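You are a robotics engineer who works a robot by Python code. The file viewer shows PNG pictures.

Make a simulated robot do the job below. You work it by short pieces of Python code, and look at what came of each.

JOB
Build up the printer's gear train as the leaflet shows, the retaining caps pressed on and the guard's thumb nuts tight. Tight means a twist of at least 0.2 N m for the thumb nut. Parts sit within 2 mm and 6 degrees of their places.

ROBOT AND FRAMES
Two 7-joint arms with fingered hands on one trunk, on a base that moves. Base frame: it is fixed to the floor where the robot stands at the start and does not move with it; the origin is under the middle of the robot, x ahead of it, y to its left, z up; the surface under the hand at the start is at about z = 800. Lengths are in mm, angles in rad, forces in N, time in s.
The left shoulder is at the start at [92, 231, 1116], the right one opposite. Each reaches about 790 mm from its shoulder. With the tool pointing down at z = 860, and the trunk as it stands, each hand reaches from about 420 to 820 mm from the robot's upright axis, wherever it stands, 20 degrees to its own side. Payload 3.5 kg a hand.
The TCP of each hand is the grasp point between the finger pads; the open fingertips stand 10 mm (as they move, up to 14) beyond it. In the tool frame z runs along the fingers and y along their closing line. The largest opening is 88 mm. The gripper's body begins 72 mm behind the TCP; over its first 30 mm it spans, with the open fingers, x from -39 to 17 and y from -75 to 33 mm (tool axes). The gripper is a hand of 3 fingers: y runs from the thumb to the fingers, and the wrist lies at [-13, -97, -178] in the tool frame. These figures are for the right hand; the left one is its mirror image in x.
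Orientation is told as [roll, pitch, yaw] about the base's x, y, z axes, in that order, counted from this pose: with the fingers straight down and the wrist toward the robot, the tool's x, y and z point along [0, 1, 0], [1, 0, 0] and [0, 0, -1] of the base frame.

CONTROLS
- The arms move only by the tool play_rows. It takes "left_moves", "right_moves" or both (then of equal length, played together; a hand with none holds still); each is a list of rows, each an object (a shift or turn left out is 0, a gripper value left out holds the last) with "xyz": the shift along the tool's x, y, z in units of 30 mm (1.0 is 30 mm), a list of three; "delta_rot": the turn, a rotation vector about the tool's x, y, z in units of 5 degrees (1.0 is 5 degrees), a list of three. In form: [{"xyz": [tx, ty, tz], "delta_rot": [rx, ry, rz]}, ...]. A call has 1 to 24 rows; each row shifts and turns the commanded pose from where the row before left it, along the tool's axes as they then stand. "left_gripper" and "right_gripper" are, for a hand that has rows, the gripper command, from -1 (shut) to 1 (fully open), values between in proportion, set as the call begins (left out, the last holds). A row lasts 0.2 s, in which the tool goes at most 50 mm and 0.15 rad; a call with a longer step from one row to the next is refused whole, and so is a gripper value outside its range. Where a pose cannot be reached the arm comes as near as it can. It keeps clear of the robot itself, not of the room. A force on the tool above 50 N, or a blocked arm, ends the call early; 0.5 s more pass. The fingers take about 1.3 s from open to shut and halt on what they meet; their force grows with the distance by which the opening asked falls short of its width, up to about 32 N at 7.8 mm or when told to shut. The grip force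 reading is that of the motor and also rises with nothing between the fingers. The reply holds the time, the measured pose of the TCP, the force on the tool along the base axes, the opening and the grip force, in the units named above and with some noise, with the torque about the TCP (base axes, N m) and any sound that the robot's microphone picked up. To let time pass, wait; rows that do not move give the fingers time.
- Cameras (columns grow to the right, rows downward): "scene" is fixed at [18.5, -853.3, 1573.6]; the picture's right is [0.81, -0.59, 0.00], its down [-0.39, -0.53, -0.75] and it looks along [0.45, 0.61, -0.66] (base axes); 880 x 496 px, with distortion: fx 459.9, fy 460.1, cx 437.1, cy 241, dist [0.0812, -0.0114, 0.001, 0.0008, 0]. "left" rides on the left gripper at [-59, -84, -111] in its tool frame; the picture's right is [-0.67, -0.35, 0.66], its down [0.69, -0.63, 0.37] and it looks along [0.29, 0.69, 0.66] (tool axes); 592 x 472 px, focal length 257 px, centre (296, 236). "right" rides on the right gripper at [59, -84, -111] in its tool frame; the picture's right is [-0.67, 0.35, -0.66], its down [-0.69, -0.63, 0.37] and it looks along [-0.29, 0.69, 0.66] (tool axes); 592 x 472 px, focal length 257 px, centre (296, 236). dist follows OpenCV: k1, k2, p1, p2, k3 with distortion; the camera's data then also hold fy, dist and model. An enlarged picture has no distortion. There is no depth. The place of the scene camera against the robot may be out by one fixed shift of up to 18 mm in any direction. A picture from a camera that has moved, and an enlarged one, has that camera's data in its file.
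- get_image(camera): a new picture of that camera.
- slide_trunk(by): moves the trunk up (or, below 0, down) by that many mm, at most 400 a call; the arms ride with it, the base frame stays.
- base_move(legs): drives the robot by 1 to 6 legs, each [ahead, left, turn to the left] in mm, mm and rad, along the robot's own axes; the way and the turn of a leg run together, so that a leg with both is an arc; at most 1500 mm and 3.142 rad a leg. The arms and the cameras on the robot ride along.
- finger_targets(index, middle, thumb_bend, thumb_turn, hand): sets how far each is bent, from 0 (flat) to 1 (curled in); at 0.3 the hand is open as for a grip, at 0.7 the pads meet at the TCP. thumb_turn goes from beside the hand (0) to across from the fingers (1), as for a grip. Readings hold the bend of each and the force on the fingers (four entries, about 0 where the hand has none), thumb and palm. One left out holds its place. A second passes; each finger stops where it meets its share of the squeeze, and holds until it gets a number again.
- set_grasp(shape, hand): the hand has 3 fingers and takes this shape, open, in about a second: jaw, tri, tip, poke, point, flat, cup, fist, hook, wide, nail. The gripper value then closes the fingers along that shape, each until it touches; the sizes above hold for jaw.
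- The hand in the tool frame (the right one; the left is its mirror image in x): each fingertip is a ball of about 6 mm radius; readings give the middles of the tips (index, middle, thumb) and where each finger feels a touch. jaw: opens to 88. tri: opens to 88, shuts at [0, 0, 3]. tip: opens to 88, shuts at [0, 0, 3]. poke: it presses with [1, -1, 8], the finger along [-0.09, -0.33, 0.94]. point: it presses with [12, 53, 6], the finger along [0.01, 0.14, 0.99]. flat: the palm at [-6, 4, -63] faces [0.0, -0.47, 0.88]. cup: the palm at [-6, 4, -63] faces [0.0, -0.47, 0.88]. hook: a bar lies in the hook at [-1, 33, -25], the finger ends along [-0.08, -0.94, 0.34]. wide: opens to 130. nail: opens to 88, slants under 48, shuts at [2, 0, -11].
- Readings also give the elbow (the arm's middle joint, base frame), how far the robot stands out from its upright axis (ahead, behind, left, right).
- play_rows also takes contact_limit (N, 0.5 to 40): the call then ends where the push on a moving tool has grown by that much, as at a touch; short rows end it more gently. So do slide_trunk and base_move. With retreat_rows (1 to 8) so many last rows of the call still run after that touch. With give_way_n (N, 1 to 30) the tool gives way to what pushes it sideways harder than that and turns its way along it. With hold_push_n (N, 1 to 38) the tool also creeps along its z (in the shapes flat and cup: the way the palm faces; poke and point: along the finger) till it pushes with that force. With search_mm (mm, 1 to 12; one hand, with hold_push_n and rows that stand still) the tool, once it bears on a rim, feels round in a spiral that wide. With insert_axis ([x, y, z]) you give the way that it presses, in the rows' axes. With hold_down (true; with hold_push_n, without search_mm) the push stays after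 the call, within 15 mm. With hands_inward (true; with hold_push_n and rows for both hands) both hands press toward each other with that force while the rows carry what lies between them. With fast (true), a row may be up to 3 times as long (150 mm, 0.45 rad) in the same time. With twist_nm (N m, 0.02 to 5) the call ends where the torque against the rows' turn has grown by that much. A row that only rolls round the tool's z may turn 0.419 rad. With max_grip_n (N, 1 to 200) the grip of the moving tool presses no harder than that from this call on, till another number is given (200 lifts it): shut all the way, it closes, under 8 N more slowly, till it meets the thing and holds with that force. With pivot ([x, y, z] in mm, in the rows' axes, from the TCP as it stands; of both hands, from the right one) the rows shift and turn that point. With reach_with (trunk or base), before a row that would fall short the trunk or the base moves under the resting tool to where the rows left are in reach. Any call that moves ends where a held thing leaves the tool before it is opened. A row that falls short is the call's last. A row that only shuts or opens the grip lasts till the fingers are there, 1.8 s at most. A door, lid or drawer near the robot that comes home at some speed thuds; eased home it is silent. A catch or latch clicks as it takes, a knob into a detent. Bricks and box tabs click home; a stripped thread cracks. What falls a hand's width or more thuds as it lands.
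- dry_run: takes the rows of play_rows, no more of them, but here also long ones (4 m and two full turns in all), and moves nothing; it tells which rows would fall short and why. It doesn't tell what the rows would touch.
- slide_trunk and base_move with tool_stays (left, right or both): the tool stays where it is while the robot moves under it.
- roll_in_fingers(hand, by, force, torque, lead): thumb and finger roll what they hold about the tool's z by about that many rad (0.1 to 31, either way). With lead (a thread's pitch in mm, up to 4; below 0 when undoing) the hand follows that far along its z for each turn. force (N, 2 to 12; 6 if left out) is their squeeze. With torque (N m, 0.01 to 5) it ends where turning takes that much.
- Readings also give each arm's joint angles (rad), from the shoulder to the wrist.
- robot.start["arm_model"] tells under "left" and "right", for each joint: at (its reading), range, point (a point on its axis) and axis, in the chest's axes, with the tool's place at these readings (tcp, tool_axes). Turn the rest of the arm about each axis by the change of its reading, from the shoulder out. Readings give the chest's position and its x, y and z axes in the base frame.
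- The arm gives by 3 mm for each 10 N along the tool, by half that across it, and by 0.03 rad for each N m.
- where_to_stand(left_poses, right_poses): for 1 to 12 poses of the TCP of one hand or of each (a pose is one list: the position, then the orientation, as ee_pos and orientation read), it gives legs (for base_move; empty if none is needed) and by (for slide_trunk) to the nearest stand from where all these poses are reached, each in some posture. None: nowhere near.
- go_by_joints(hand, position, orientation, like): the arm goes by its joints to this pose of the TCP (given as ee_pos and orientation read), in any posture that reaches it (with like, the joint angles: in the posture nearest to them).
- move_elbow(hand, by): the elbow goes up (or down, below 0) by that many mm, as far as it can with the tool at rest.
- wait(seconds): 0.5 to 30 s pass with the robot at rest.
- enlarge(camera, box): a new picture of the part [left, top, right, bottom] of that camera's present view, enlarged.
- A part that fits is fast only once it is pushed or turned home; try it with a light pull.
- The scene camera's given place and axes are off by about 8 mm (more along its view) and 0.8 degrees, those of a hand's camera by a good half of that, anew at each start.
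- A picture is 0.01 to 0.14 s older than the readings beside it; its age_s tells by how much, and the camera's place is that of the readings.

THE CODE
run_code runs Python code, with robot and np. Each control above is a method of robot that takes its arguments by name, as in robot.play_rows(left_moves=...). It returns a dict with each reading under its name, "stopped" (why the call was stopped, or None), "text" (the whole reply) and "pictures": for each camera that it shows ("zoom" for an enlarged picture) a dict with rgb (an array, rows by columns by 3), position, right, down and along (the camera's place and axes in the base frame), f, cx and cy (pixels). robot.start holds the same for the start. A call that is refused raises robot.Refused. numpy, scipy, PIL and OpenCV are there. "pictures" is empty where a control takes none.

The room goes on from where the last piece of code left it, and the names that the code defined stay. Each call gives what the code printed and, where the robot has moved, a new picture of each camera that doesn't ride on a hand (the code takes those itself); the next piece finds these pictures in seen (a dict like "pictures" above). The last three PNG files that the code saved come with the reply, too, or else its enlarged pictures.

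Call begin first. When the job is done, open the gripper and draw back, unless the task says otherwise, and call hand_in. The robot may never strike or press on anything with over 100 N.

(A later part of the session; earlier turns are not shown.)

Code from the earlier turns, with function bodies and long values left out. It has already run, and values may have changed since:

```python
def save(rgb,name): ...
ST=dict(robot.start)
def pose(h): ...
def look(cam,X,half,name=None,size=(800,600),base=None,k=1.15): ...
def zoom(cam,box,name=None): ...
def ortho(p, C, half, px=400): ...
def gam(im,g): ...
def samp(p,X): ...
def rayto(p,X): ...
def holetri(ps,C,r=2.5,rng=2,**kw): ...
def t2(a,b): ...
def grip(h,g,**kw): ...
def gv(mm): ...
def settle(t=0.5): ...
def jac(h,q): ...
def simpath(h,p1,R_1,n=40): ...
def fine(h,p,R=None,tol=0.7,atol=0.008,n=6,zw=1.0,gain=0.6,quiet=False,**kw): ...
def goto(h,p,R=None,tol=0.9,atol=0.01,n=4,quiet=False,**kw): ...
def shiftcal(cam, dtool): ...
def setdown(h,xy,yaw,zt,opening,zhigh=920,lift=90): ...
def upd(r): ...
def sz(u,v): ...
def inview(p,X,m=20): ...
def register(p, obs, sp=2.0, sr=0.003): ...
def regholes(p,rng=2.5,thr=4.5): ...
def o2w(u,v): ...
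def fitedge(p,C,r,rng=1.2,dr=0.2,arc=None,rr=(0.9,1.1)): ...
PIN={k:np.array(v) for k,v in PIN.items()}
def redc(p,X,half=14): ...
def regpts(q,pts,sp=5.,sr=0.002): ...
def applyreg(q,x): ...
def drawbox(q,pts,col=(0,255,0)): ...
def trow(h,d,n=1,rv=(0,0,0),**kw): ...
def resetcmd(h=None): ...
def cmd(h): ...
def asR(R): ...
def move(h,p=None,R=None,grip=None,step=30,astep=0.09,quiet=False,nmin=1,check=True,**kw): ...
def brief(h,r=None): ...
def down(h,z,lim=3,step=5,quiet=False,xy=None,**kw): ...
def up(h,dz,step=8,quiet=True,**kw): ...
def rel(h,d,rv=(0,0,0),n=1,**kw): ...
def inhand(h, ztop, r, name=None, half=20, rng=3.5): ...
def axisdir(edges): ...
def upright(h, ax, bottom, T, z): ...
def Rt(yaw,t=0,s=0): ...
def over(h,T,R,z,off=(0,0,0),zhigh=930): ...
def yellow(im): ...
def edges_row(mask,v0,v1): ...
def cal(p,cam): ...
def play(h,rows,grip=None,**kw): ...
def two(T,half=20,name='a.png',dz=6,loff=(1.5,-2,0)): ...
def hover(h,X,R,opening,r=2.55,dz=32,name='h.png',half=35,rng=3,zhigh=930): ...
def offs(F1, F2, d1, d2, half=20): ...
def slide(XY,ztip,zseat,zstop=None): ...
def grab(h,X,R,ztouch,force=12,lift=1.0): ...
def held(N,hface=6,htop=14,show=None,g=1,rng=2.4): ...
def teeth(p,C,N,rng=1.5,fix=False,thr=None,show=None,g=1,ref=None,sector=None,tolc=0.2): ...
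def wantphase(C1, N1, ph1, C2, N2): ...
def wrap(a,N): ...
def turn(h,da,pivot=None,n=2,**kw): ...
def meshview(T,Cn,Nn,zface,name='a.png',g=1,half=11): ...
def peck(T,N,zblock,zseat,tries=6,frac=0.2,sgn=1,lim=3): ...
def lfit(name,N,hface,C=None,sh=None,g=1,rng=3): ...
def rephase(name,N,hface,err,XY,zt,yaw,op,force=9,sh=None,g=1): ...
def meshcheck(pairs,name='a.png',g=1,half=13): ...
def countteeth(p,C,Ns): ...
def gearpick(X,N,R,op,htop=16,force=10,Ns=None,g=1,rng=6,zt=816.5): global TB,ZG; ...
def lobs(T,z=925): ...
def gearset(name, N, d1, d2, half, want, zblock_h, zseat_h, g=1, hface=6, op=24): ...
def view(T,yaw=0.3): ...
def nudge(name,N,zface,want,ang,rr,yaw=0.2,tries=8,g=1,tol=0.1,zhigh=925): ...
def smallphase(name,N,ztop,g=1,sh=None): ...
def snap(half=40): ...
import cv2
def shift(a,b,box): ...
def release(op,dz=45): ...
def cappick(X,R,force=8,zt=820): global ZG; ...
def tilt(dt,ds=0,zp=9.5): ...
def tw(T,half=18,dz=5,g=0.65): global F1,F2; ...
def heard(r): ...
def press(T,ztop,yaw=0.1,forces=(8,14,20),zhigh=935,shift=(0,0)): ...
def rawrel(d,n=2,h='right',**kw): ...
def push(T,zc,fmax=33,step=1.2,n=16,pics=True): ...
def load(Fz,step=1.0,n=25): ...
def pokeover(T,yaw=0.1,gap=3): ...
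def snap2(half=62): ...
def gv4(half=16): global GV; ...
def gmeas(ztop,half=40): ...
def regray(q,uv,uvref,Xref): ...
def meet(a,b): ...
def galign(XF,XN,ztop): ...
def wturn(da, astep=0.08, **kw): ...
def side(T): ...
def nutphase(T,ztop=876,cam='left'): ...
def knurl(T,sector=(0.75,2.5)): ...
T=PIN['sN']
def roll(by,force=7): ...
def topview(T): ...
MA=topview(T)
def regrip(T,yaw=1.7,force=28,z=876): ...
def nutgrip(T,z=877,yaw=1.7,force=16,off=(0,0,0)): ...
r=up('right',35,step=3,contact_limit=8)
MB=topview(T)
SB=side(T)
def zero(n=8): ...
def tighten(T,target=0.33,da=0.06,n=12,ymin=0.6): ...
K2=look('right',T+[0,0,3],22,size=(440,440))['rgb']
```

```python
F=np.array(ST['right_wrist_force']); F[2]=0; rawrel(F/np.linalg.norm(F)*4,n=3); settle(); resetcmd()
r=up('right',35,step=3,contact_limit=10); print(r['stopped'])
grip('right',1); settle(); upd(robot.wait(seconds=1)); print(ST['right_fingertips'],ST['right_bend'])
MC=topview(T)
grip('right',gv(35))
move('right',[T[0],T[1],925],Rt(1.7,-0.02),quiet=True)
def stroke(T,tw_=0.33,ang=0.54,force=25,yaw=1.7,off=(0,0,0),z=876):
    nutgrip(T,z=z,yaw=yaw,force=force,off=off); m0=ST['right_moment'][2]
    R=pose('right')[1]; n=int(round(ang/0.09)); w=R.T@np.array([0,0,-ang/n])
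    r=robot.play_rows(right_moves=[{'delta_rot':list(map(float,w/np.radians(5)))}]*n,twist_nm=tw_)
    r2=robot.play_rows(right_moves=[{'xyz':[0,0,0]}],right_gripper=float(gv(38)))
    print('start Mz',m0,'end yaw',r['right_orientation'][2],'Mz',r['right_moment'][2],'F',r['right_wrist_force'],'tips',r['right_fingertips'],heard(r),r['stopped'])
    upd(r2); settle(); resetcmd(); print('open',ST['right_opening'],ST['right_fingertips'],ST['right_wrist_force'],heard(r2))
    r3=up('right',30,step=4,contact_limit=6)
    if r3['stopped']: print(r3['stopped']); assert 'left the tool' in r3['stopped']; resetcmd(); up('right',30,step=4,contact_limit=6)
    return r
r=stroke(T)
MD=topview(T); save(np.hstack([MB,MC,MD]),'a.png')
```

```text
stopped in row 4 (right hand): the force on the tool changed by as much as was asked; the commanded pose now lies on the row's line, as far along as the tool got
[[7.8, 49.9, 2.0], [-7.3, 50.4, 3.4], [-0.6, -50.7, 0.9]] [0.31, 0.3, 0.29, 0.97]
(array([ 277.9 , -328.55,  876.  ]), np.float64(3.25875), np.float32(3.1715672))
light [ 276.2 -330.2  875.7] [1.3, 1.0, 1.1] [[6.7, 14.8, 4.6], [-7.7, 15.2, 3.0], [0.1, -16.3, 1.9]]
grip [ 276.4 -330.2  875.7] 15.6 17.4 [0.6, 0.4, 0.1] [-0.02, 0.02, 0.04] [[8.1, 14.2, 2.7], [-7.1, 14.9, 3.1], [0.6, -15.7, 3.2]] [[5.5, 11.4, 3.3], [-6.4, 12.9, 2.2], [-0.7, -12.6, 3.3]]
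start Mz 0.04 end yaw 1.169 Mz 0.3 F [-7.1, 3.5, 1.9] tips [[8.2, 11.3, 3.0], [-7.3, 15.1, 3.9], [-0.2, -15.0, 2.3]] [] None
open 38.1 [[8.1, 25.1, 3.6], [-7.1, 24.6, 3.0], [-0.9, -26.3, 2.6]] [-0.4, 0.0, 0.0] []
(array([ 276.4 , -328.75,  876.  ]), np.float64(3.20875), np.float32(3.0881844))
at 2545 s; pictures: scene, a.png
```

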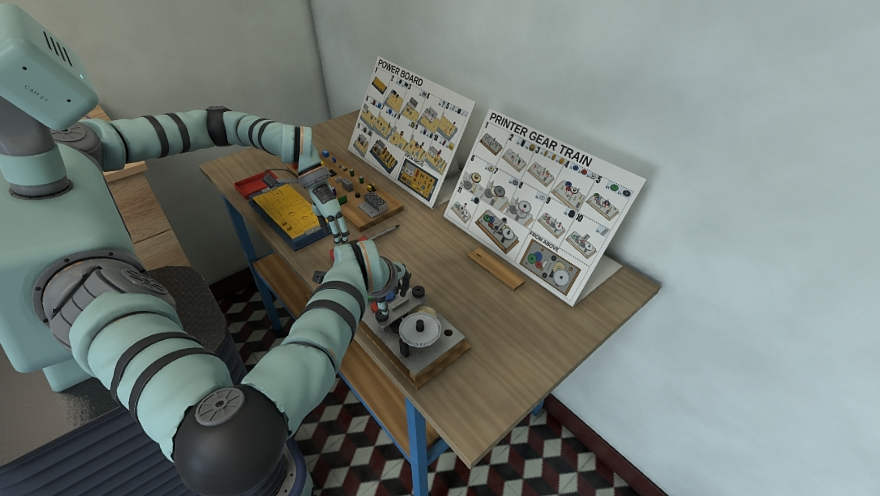

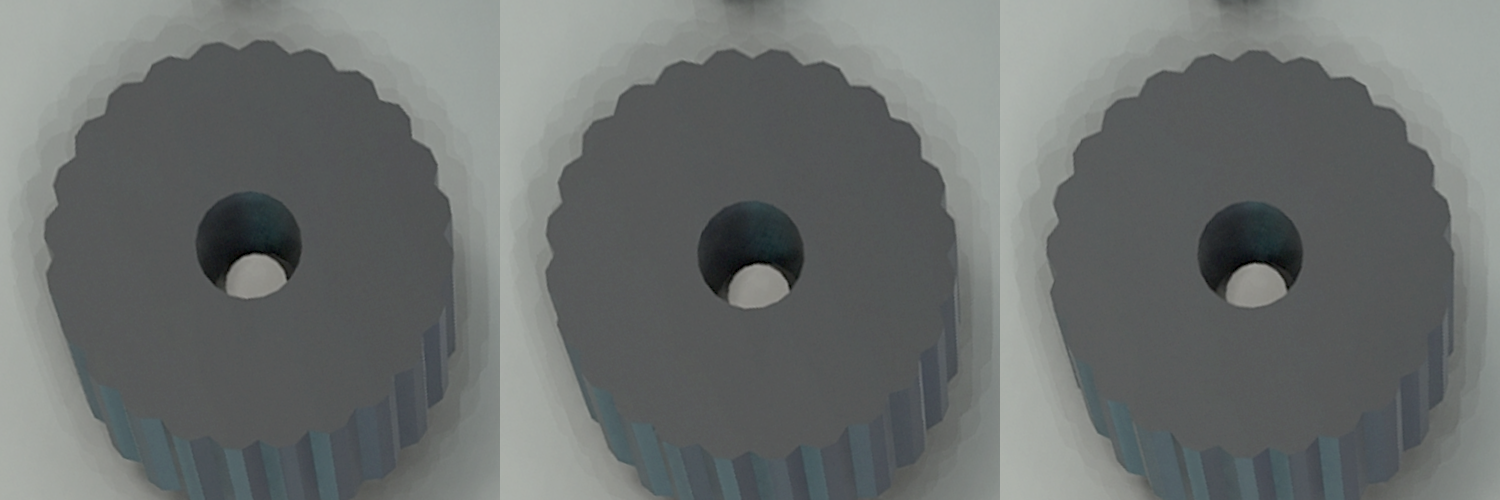

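```python
T=PIN['sF']
NA=topview(T)
move('right',[T[0],T[1],925],Rt(1.7,-0.02),quiet=True)
r=stroke(T)
NB=topview(T); save(np.hstack([NA,NB]),'a.png')
```

```text
(array([ 368.8, -321.6,  876. ]), np.float64(3.3), np.float32(3.3661387))
light [ 370.4 -323.2  874.8] [0.5, -0.6, -0.1] [[7.7, 15.8, 2.6], [-6.6, 15.1, 3.2], [0.2, -17.2, 2.0]]
grip [ 370.7 -323.5  874.4] 17.8 24.9 [0.8, -0.9, 0.2] [-0.04, 0.03, -0.04] [[8.4, 15.1, 2.6], [-7.0, 12.8, 1.7], [-0.7, -15.2, 2.0]] [[7.6, 12.7, 2.8], [-6.4, 12.0, 1.6], [-0.2, -11.8, 2.2]]
start Mz -0.04 end yaw 1.154 Mz 0.26 F [0.9, -2.4, -0.1] tips [[8.9, 14.2, 2.7], [-6.4, 14.1, 1.3], [-5.6, -14.2, 1.7]] [] None
open 38.1 [[6.8, 24.6, 3.3], [-7.3, 24.1, 3.3], [1.0, -25.8, 2.6]] [0.1, 0.3, -0.5] []
(array([ 368.45, -323.05,  876.  ]), np.float64(3.5149999999999997), np.float32(3.3336143))
at 2569 s; pictures: scene, a.png
```

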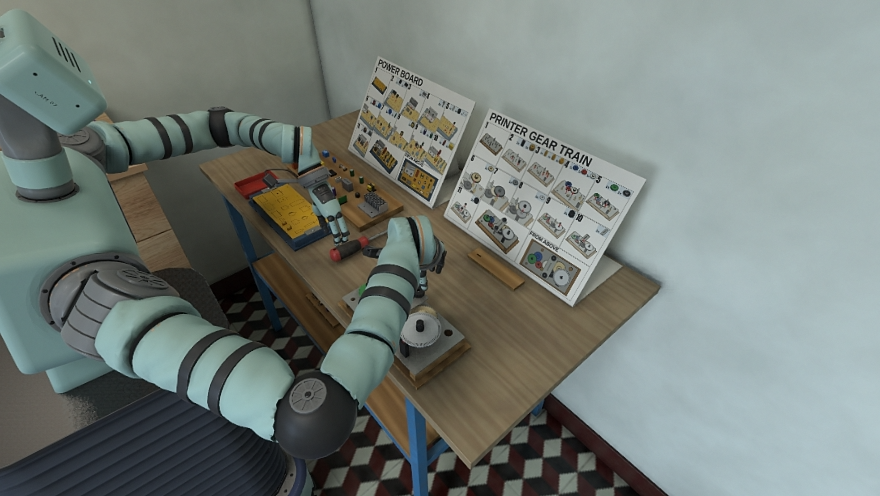

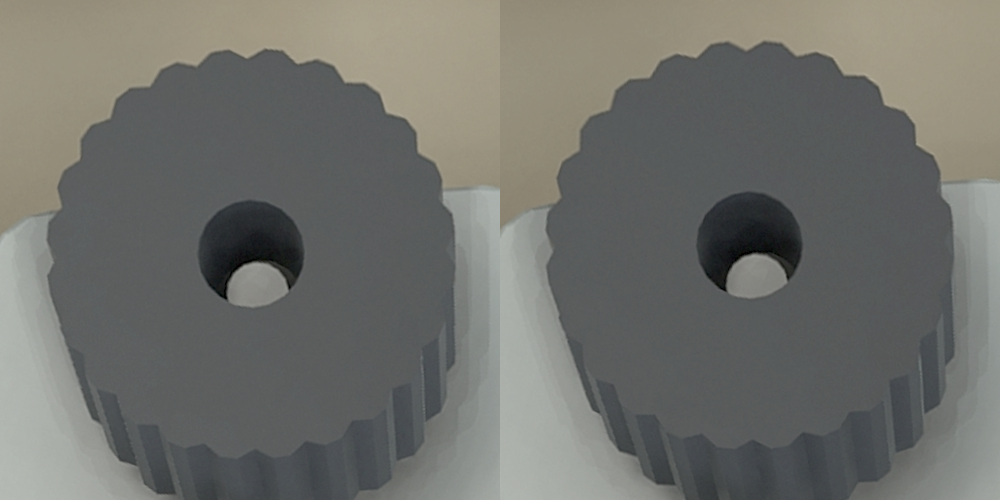

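```python
move('right',[T[0],T[1],925],Rt(1.7,-0.02),quiet=True)
r=stroke(T,ang=0.72,force=26,z=876.5,tw_=0.36)
NC=topview(T); save(np.hstack([NB,NC]),'a.png')
```

```text
light [ 368.5 -322.5  875.3] [-0.6, -0.3, -0.1] [[7.2, 15.6, 3.2], [-6.3, 14.8, 3.0], [0.2, -17.2, 1.5]]
grip [ 368.7 -323.   875.2] 14.7 25.5 [0.3, -1.9, -0.3] [-0.01, -0.01, -0.01] [[7.7, 14.5, 3.1], [-8.0, 14.2, 3.5], [-1.1, -15.9, 2.3]] [[6.0, 11.6, 2.5], [-5.7, 10.8, 2.6], [0.2, -11.4, 2.1]]
start Mz -0.01 end yaw 0.986 Mz 0.29 F [2.3, -1.4, 0.0] tips [[7.7, 13.1, 3.2], [-7.0, 14.4, 2.2], [0.6, -16.1, 2.0]] [] None
open 40.0 [[7.0, 26.6, 3.6], [-7.6, 24.9, 2.6], [-0.3, -25.7, 1.6]] [-0.2, -0.7, 0.4] []
(array([ 368.7 , -322.55,  876.  ]), np.float64(3.3), np.float32(3.0635738))
at 2591 s; pictures: scene, a.png
```

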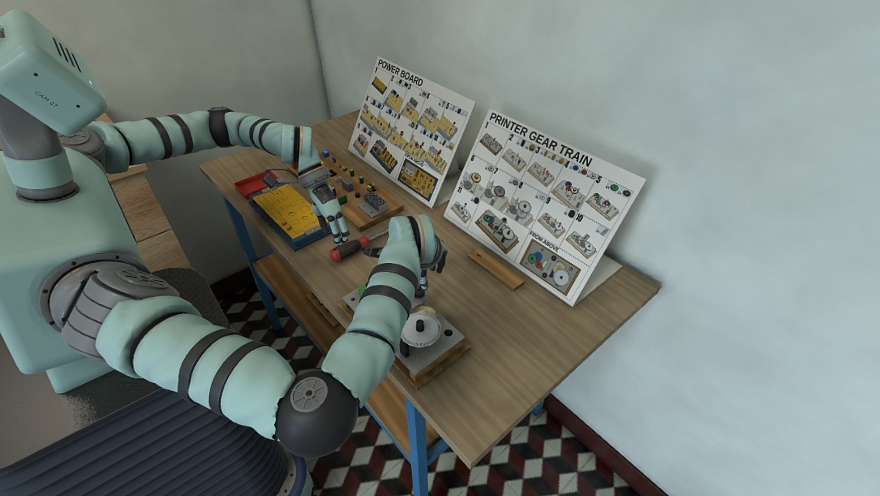

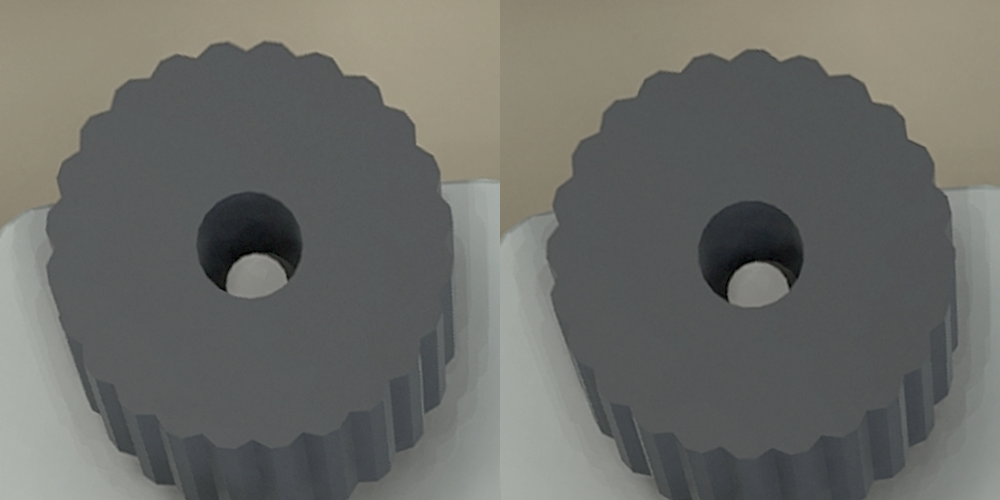

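```python
move('left',[340,-70,935],[0,0,-1.45],step=15,quiet=True)
move('right',[370,-390,1010],Rt(0.5,0),quiet=True); settle()
q=look('right',np.array([322,-320,850.]),135,None)
save(gam(ortho(q['raw'],np.array([322,-320,850.]),135,1100),0.8),'a.png')
q=look('left',np.array([318,-320,852.]),85,'b.png',(1100,900),k=1.4)
z=zoom('scene',[335,262,480,392]); save(z['rgb'],'c.png')
```

```text
at 2594 s; pictures: scene, a.png, b.png, c.png
```

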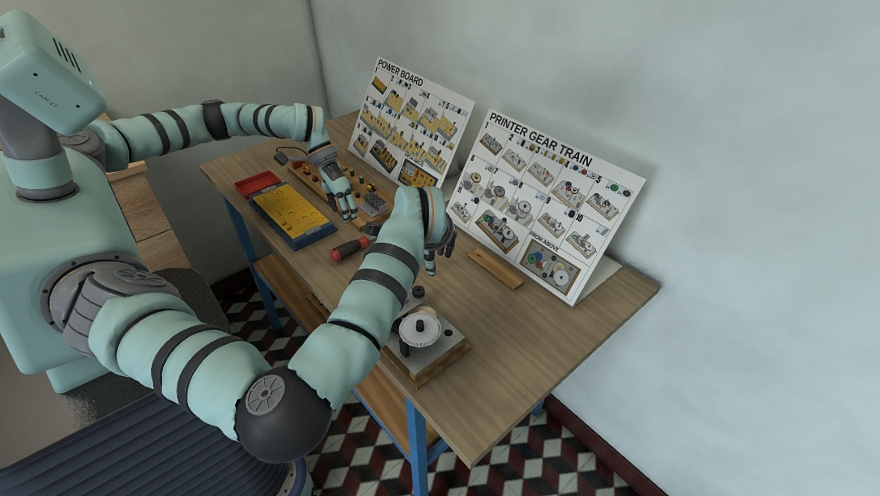

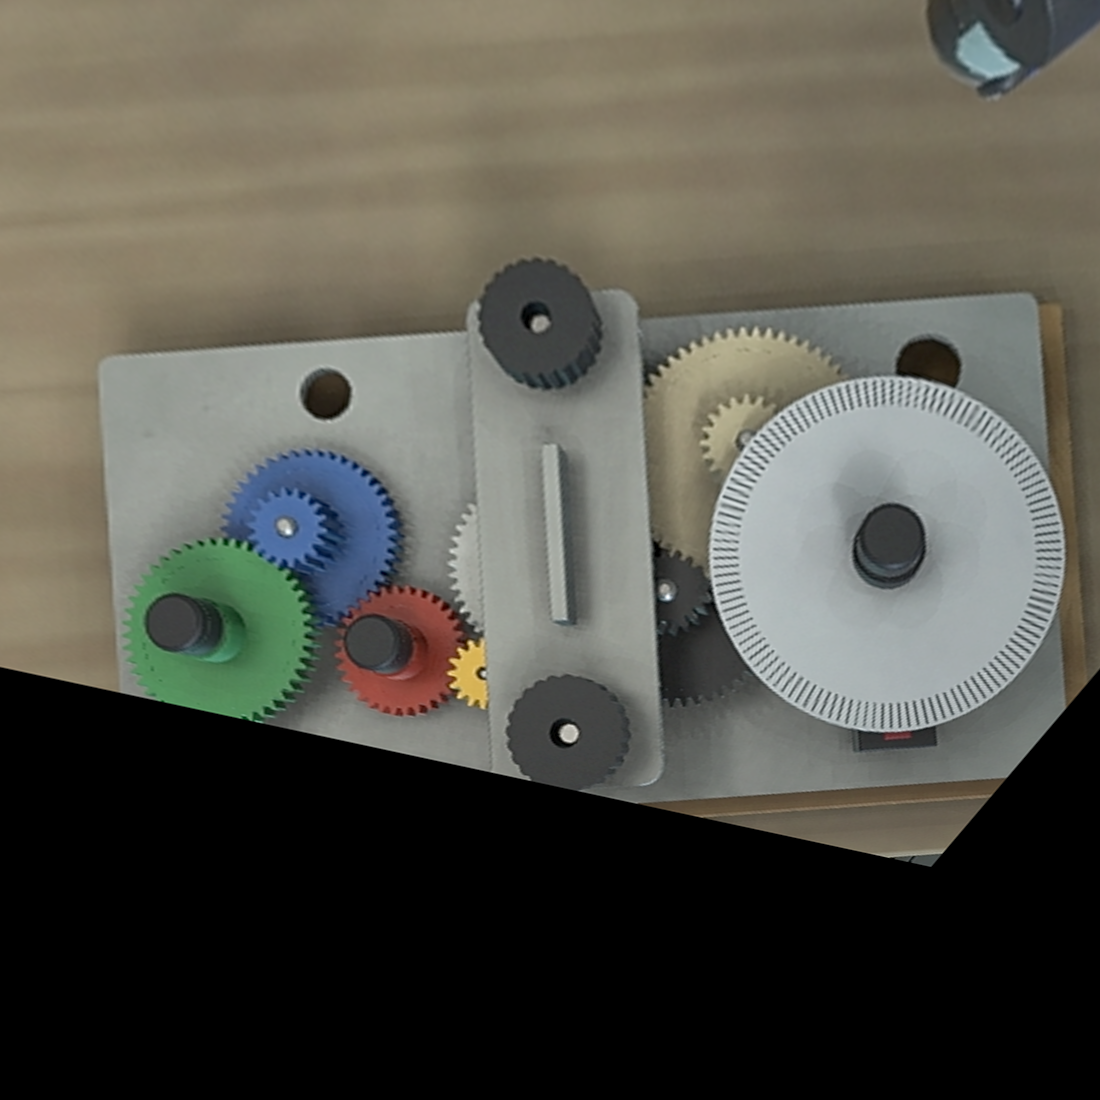

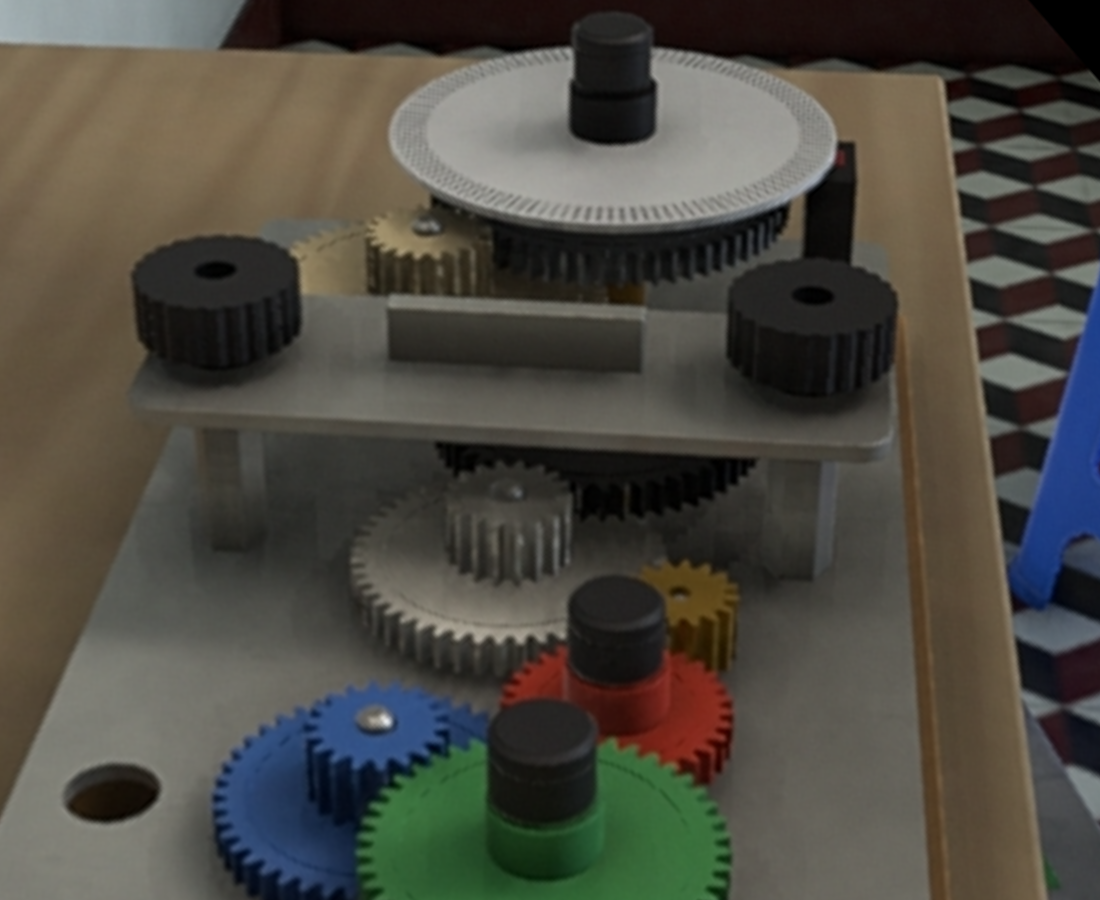

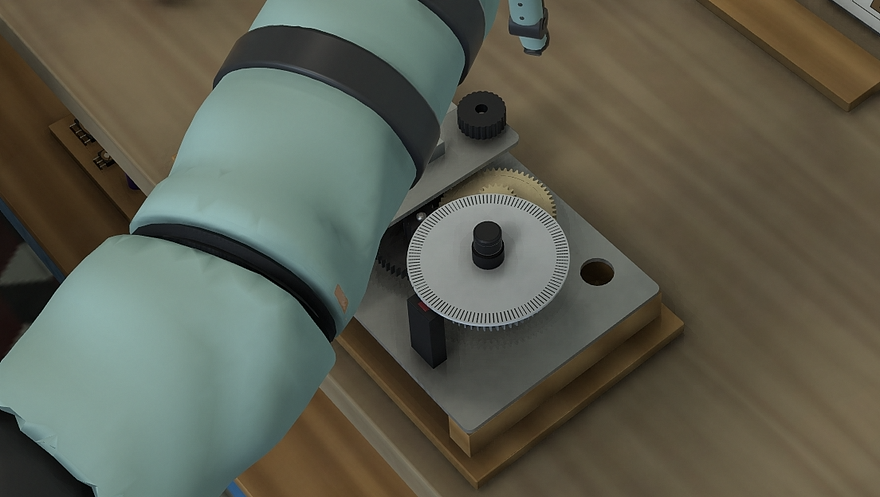

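```python
up('left',70,step=15); move('left',[330,130,1010],[0,0,-1.0],quiet=True)
move('right',[335,-268,935],Rt(0.15,0),quiet=True); settle()
def mimg(C1,N1,C2,z,half=11,g=0.8):
    d=(C2-C1)[:2]; d/=np.linalg.norm(d); X=np.array([*(C1[:2]+[1,0]+d*N1/2),z]); q=look('right',X,half+4); return gam(ortho(q['raw'],X,half,400),g)
print(PIN.keys())
Mp=PIN['M'] if 'M' in PIN else np.array([292.4,-300,837.5])
a=mimg(Mp,16,PIN['red'],833.6)
move('right',[400,-285,935],Rt(0.15,0),quiet=True); settle()
b=mimg(PIN['red'],32,PIN['blue'],833.6); c=mimg(PIN['blue'],20,PIN['green'],841.6)
move('right',[405,-395,940],Rt(0.15,0),quiet=True); settle()
d=mimg(PIN['black'],18,PIN['cream'],850.6,g=0.65)
save(np.vstack([np.hstack([a,b]),np.hstack([c,d])]),'a.png')
```

```text
dict_keys(['green', 'blue', 'red', 'motor', 'white', 'black', 'cream', 'gray', 'sN', 'sF'])
at 2607 s; pictures: scene, a.png
```

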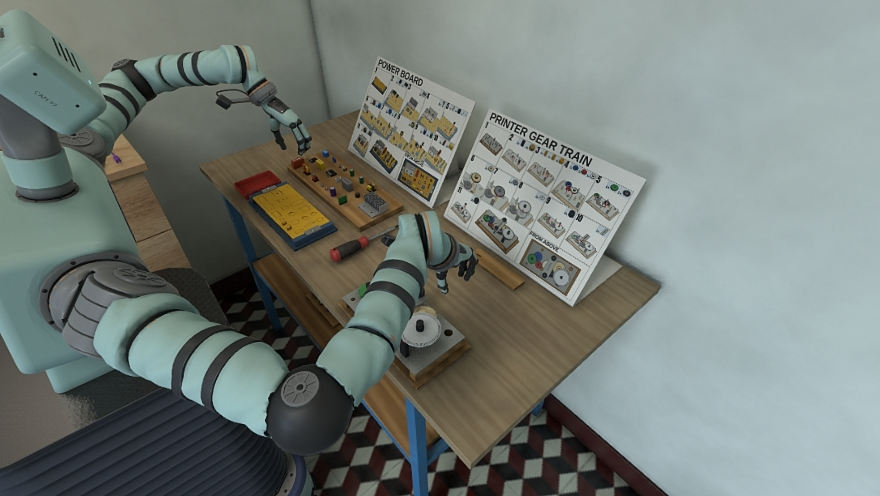

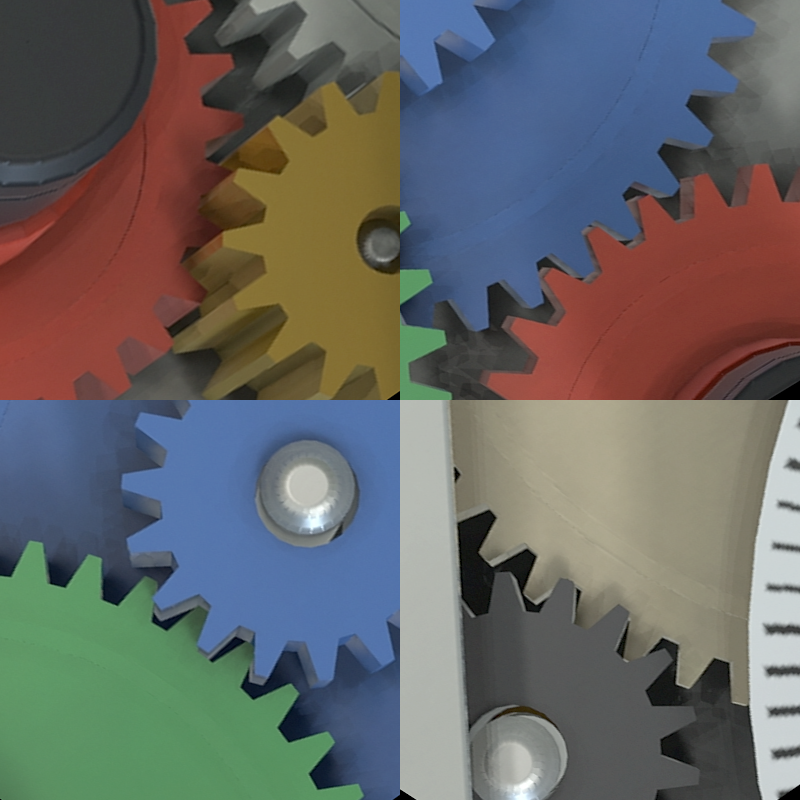

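```python
def pulltest(T,yaw=0.25):
    grip('right',gv(23)); R=Rt(yaw,-0.04)
    r=over('right',T,R,T[2]+9.0,zhigh=930); assert not r['stopped']
    grip('right',-1,max_grip_n=10); settle(); upd(robot.wait(seconds=0.5)); z0=pose('right')[0][2]
    a=look('right',T+[0,0,-3],16,size=(300,380),k=1.4)['rgb']; tot=0; Fs=[]
    for i in range(6):
        rawrel([0,0,0.6]); tot+=0.6; upd(robot.wait(seconds=0.5)); Fs.append(ST['right_wrist_force'][2])
        if Fs[-1]<-2.5: break
    print('pull',Fs,'rise',round(pose('right')[0][2]-z0,1))
    b=look('right',T+[0,0,-3],16,size=(300,380),k=1.4)['rgb']
    rawrel([0,0,-tot]); settle(); resetcmd(); release(22,dz=28)
    return np.vstack([a,b])
ims=[pulltest(PIN[k]) for k in('gray','red','green')]
up('right',935-cmd('right')[0][2],step=10)
save(gam(np.hstack(ims),0.6),'a.png')
```

```text
right pos=[ 317.7 -400.4  893.3] cmd=[ 317.3 -401.3  894.3] o=[-0.001, -0.038, 0.253] F=[-0.3  0.  -0.5] open=22.7 gf=0.0 q=[ 0.7  1.8 -0.7  2.2  1.4 -0.8  0.8] stop=None
pull [-1.7, 0.2, -2.9] rise 1.4
right pos=[ 298.8 -277.3  858.6] cmd=[ 299.  -277.   857.5] o=[0.001, -0.042, 0.253] F=[-0.4  0.2 -0.2] open=24.2 gf=0.0 q=[ 0.8  1.4 -0.8  2.3  1.1 -1.3  1.4] stop=None
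pull [0.0, 3.5, 2.7, 2.1, 1.5, 3.3] rise 3.4
right pos=[ 303.4 -233.7  864.9] cmd=[ 302.8 -233.8  865.5] o=[0.001, -0.041, 0.244] F=[0.3 0.  0.1] open=20.8 gf=0.0 q=[ 0.9  1.2 -0.8  2.3  1.2 -1.5  1.5] stop=None
pull [-0.6, 0.1, -2.1, -3.2] rise 2.0
at 2667 s; pictures: scene, a.png
```

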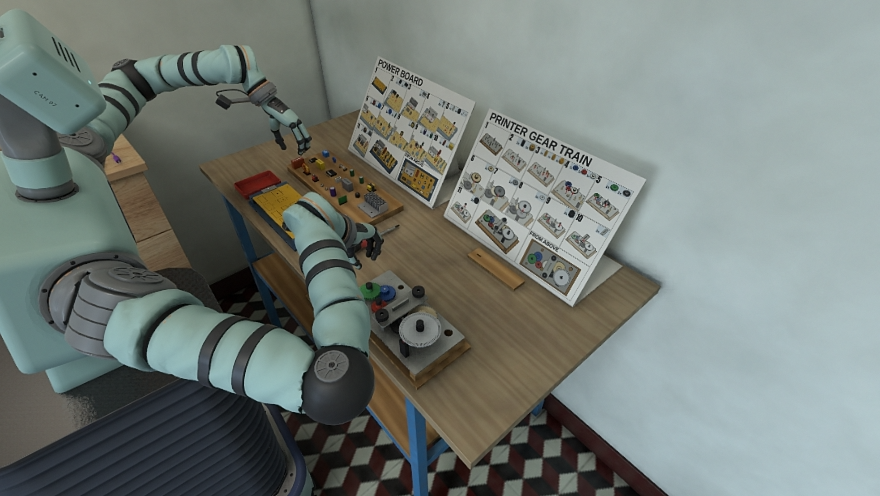

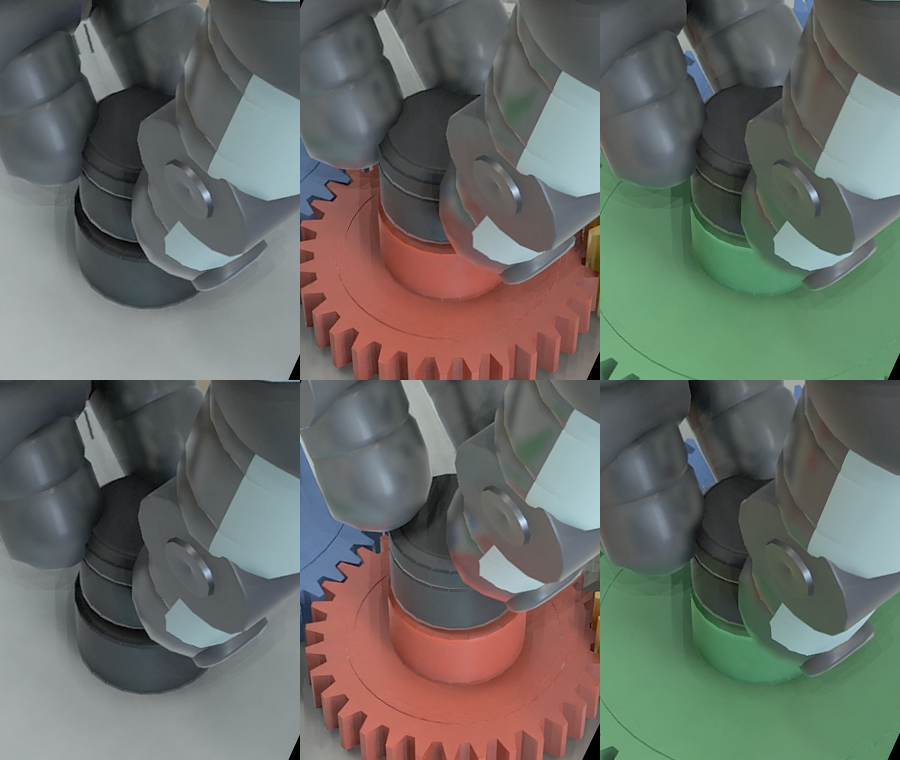

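```python
im=pulltest(PIN['red']-[0,0,2.2])
up('right',935-cmd('right')[0][2],step=10)
save(gam(np.hstack([im[:380],im[380:]]),0.6),'a.png')
```

```text
right pos=[ 297.1 -276.3  854.5] cmd=[ 298.7 -276.8  854.7] o=[0.004, -0.041, 0.253] F=[-0.2  0.4  0.1] open=23.1 gf=0.0 q=[ 0.8  1.4 -0.8  2.4  1.1 -1.3  1.4] stop=None
pull [-0.7, -0.9, -1.0, -1.3, -3.3] rise 2.7
at 2688 s; pictures: scene, a.png
```

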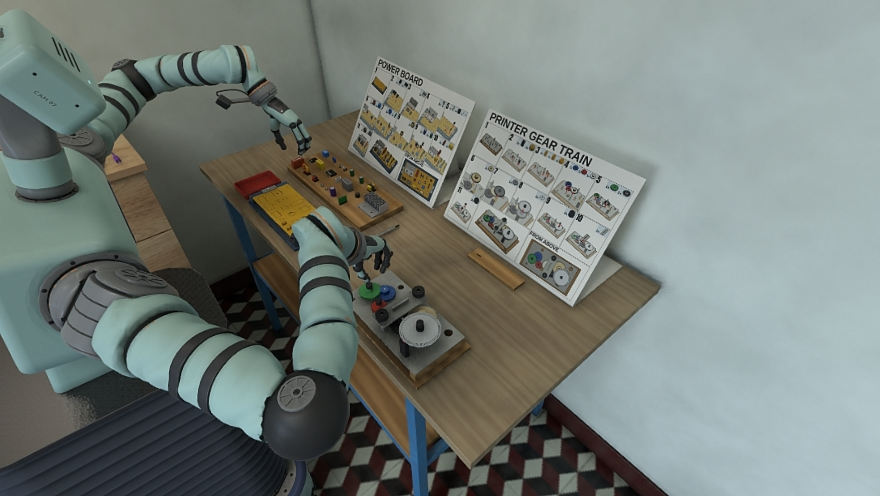

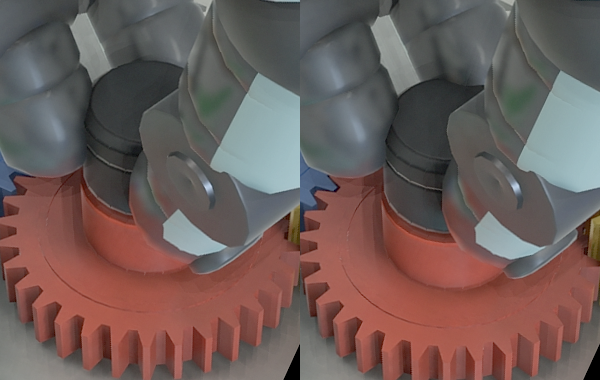

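```python
move('right',[300,-330,1000],Rt(0.3,0),quiet=True)
move('right',[300,-560,1040],Rt(-0.3,0),quiet=True)
grip('right',1); grip('left',1); settle(); upd(robot.wait(seconds=2))
brief('right'); brief('left')
p0=robot.start['pictures']['scene']['rgb']; p1=robot.get_image(camera='scene')['pictures']['scene']['rgb']
crop=lambda a: cv2.resize(np.asarray(a).astype(np.uint8)[40:480,180:680],None,fx=1.5,fy=1.5,interpolation=cv2.INTER_CUBIC)
save(np.hstack([crop(p0),crop(p1)]),'a.png')
z=zoom('scene',[335,262,480,392]); save(z['rgb'],'c.png')
g=lambda a: cv2.GaussianBlur(cv2.cvtColor(np.asarray(a).astype(np.uint8),cv2.COLOR_RGB2GRAY),(0,0),0.7).astype(np.float32)
for nm,b in dict(leaflet=(500,120,630,200),leaflet_foot=(450,180,520,225),leaflet2=(380,65,465,150),jig=(245,180,330,240),board=(320,165,395,220),screwdriver=(330,238,372,262)).items():
    print(nm,shift(p0,p1,b))
```

```text
right pos=[ 298.7 -559.5 1041.7] cmd=[ 299.6 -560.  1040.1] o=[-0.005, 0.003, -0.303] F=[ 0.3 -0.6  0.8] open=82.0 gf=0.1 q=[ 0.8  2.2 -0.7  1.9  2.  -1.   0.8] stop=None
left pos=[ 330.2  131.1 1010.5] cmd=[ 330.4  131.5 1010.2] o=[0.003, -0.002, -0.999] F=[-0.3 -0.1 -0.3] open=82.2 gf=0.0 q=[ 1.3  1.4 -0.8  2.   2.1 -1.3  0.3] stop=None
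leaflet (array([0.25, 0.  ]), 0.96)
leaflet_foot (array([0.25, 0.  ]), 0.99)
leaflet2 (array([-0.5 ,  0.25]), 0.1)
jig (array([ 0.  , -0.25]), 0.16)
board (array([0., 0.]), 0.43)
screwdriver (array([-10.  ,   1.75]), 0.27)
at 2705 s; pictures: scene, a.png, c.png
```

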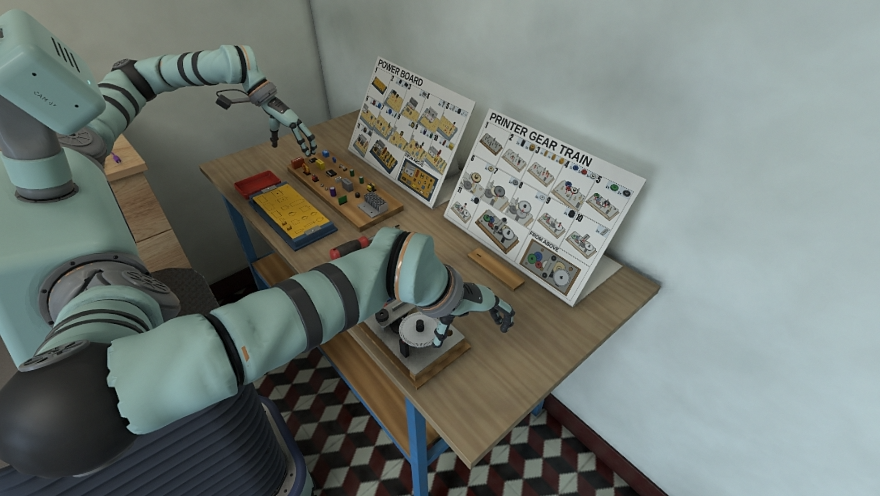

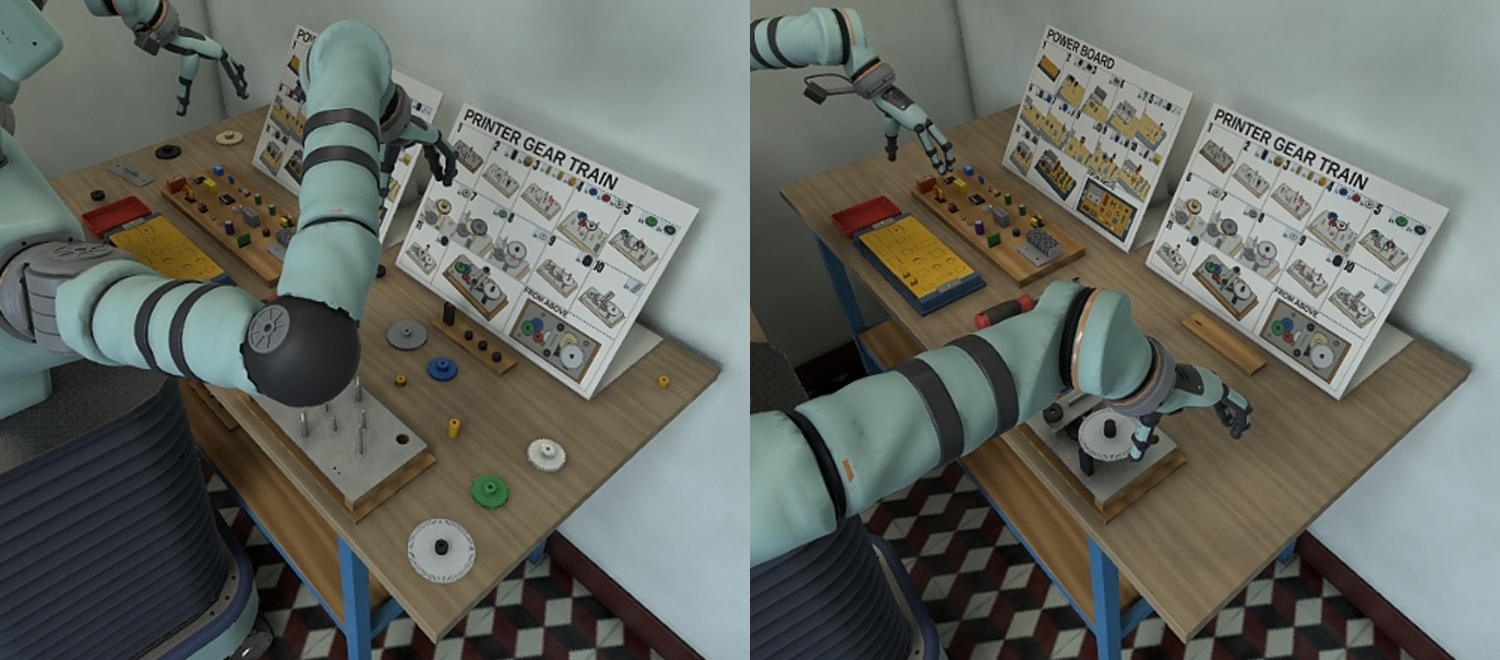

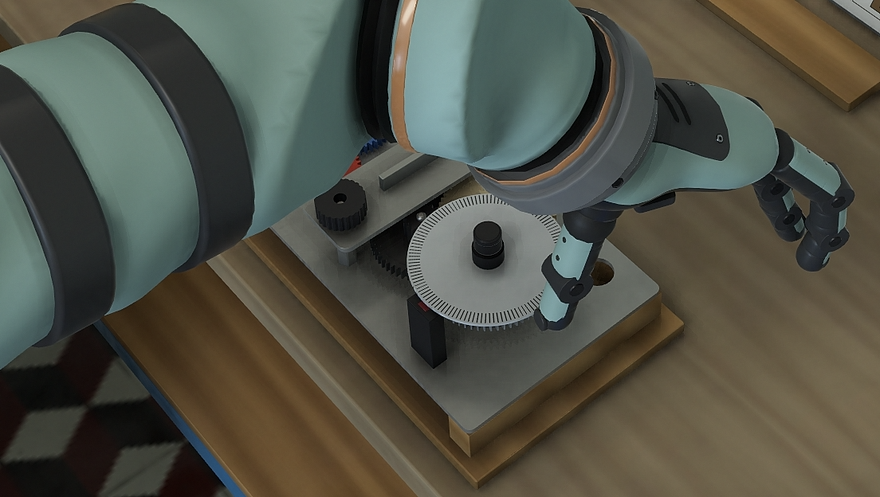

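```python
q=look('left',np.array([318,-320,852.]),95,'b.png',(1000,800),k=1.3)
q=look('right',np.array([315,-345,852.]),110,'a.png',(1000,800),k=1.3)
```

```text
at 2705 s; pictures: b.png, a.png
```

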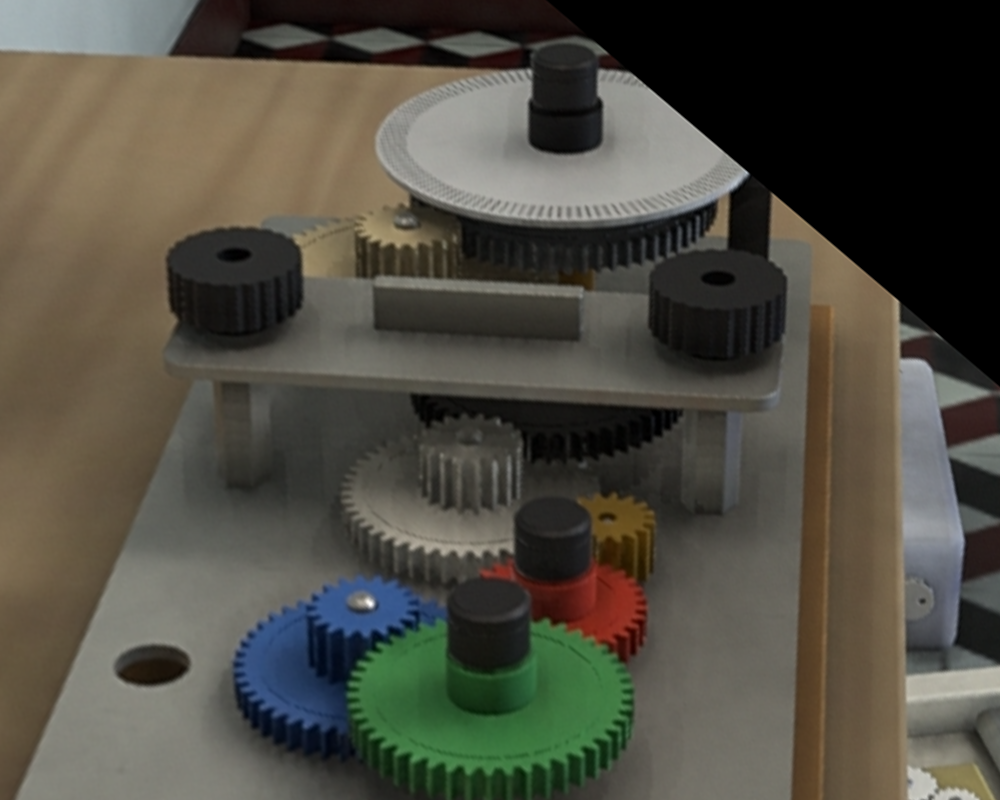

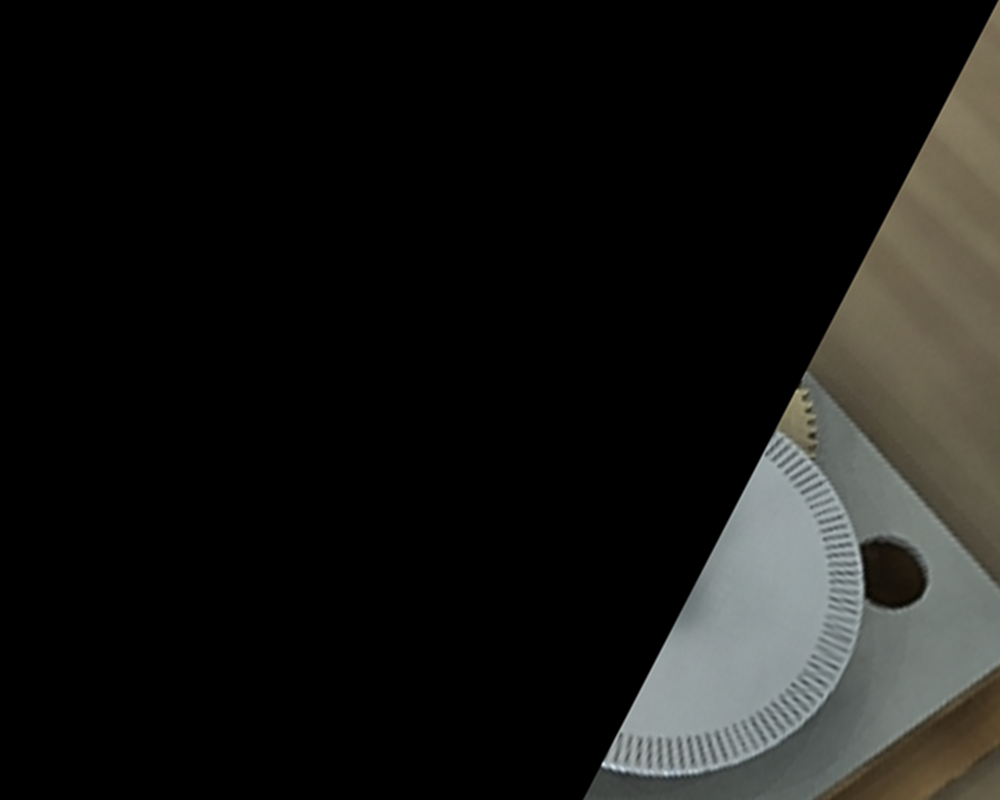

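Request:
hand_in()

```text
Handed in.
```

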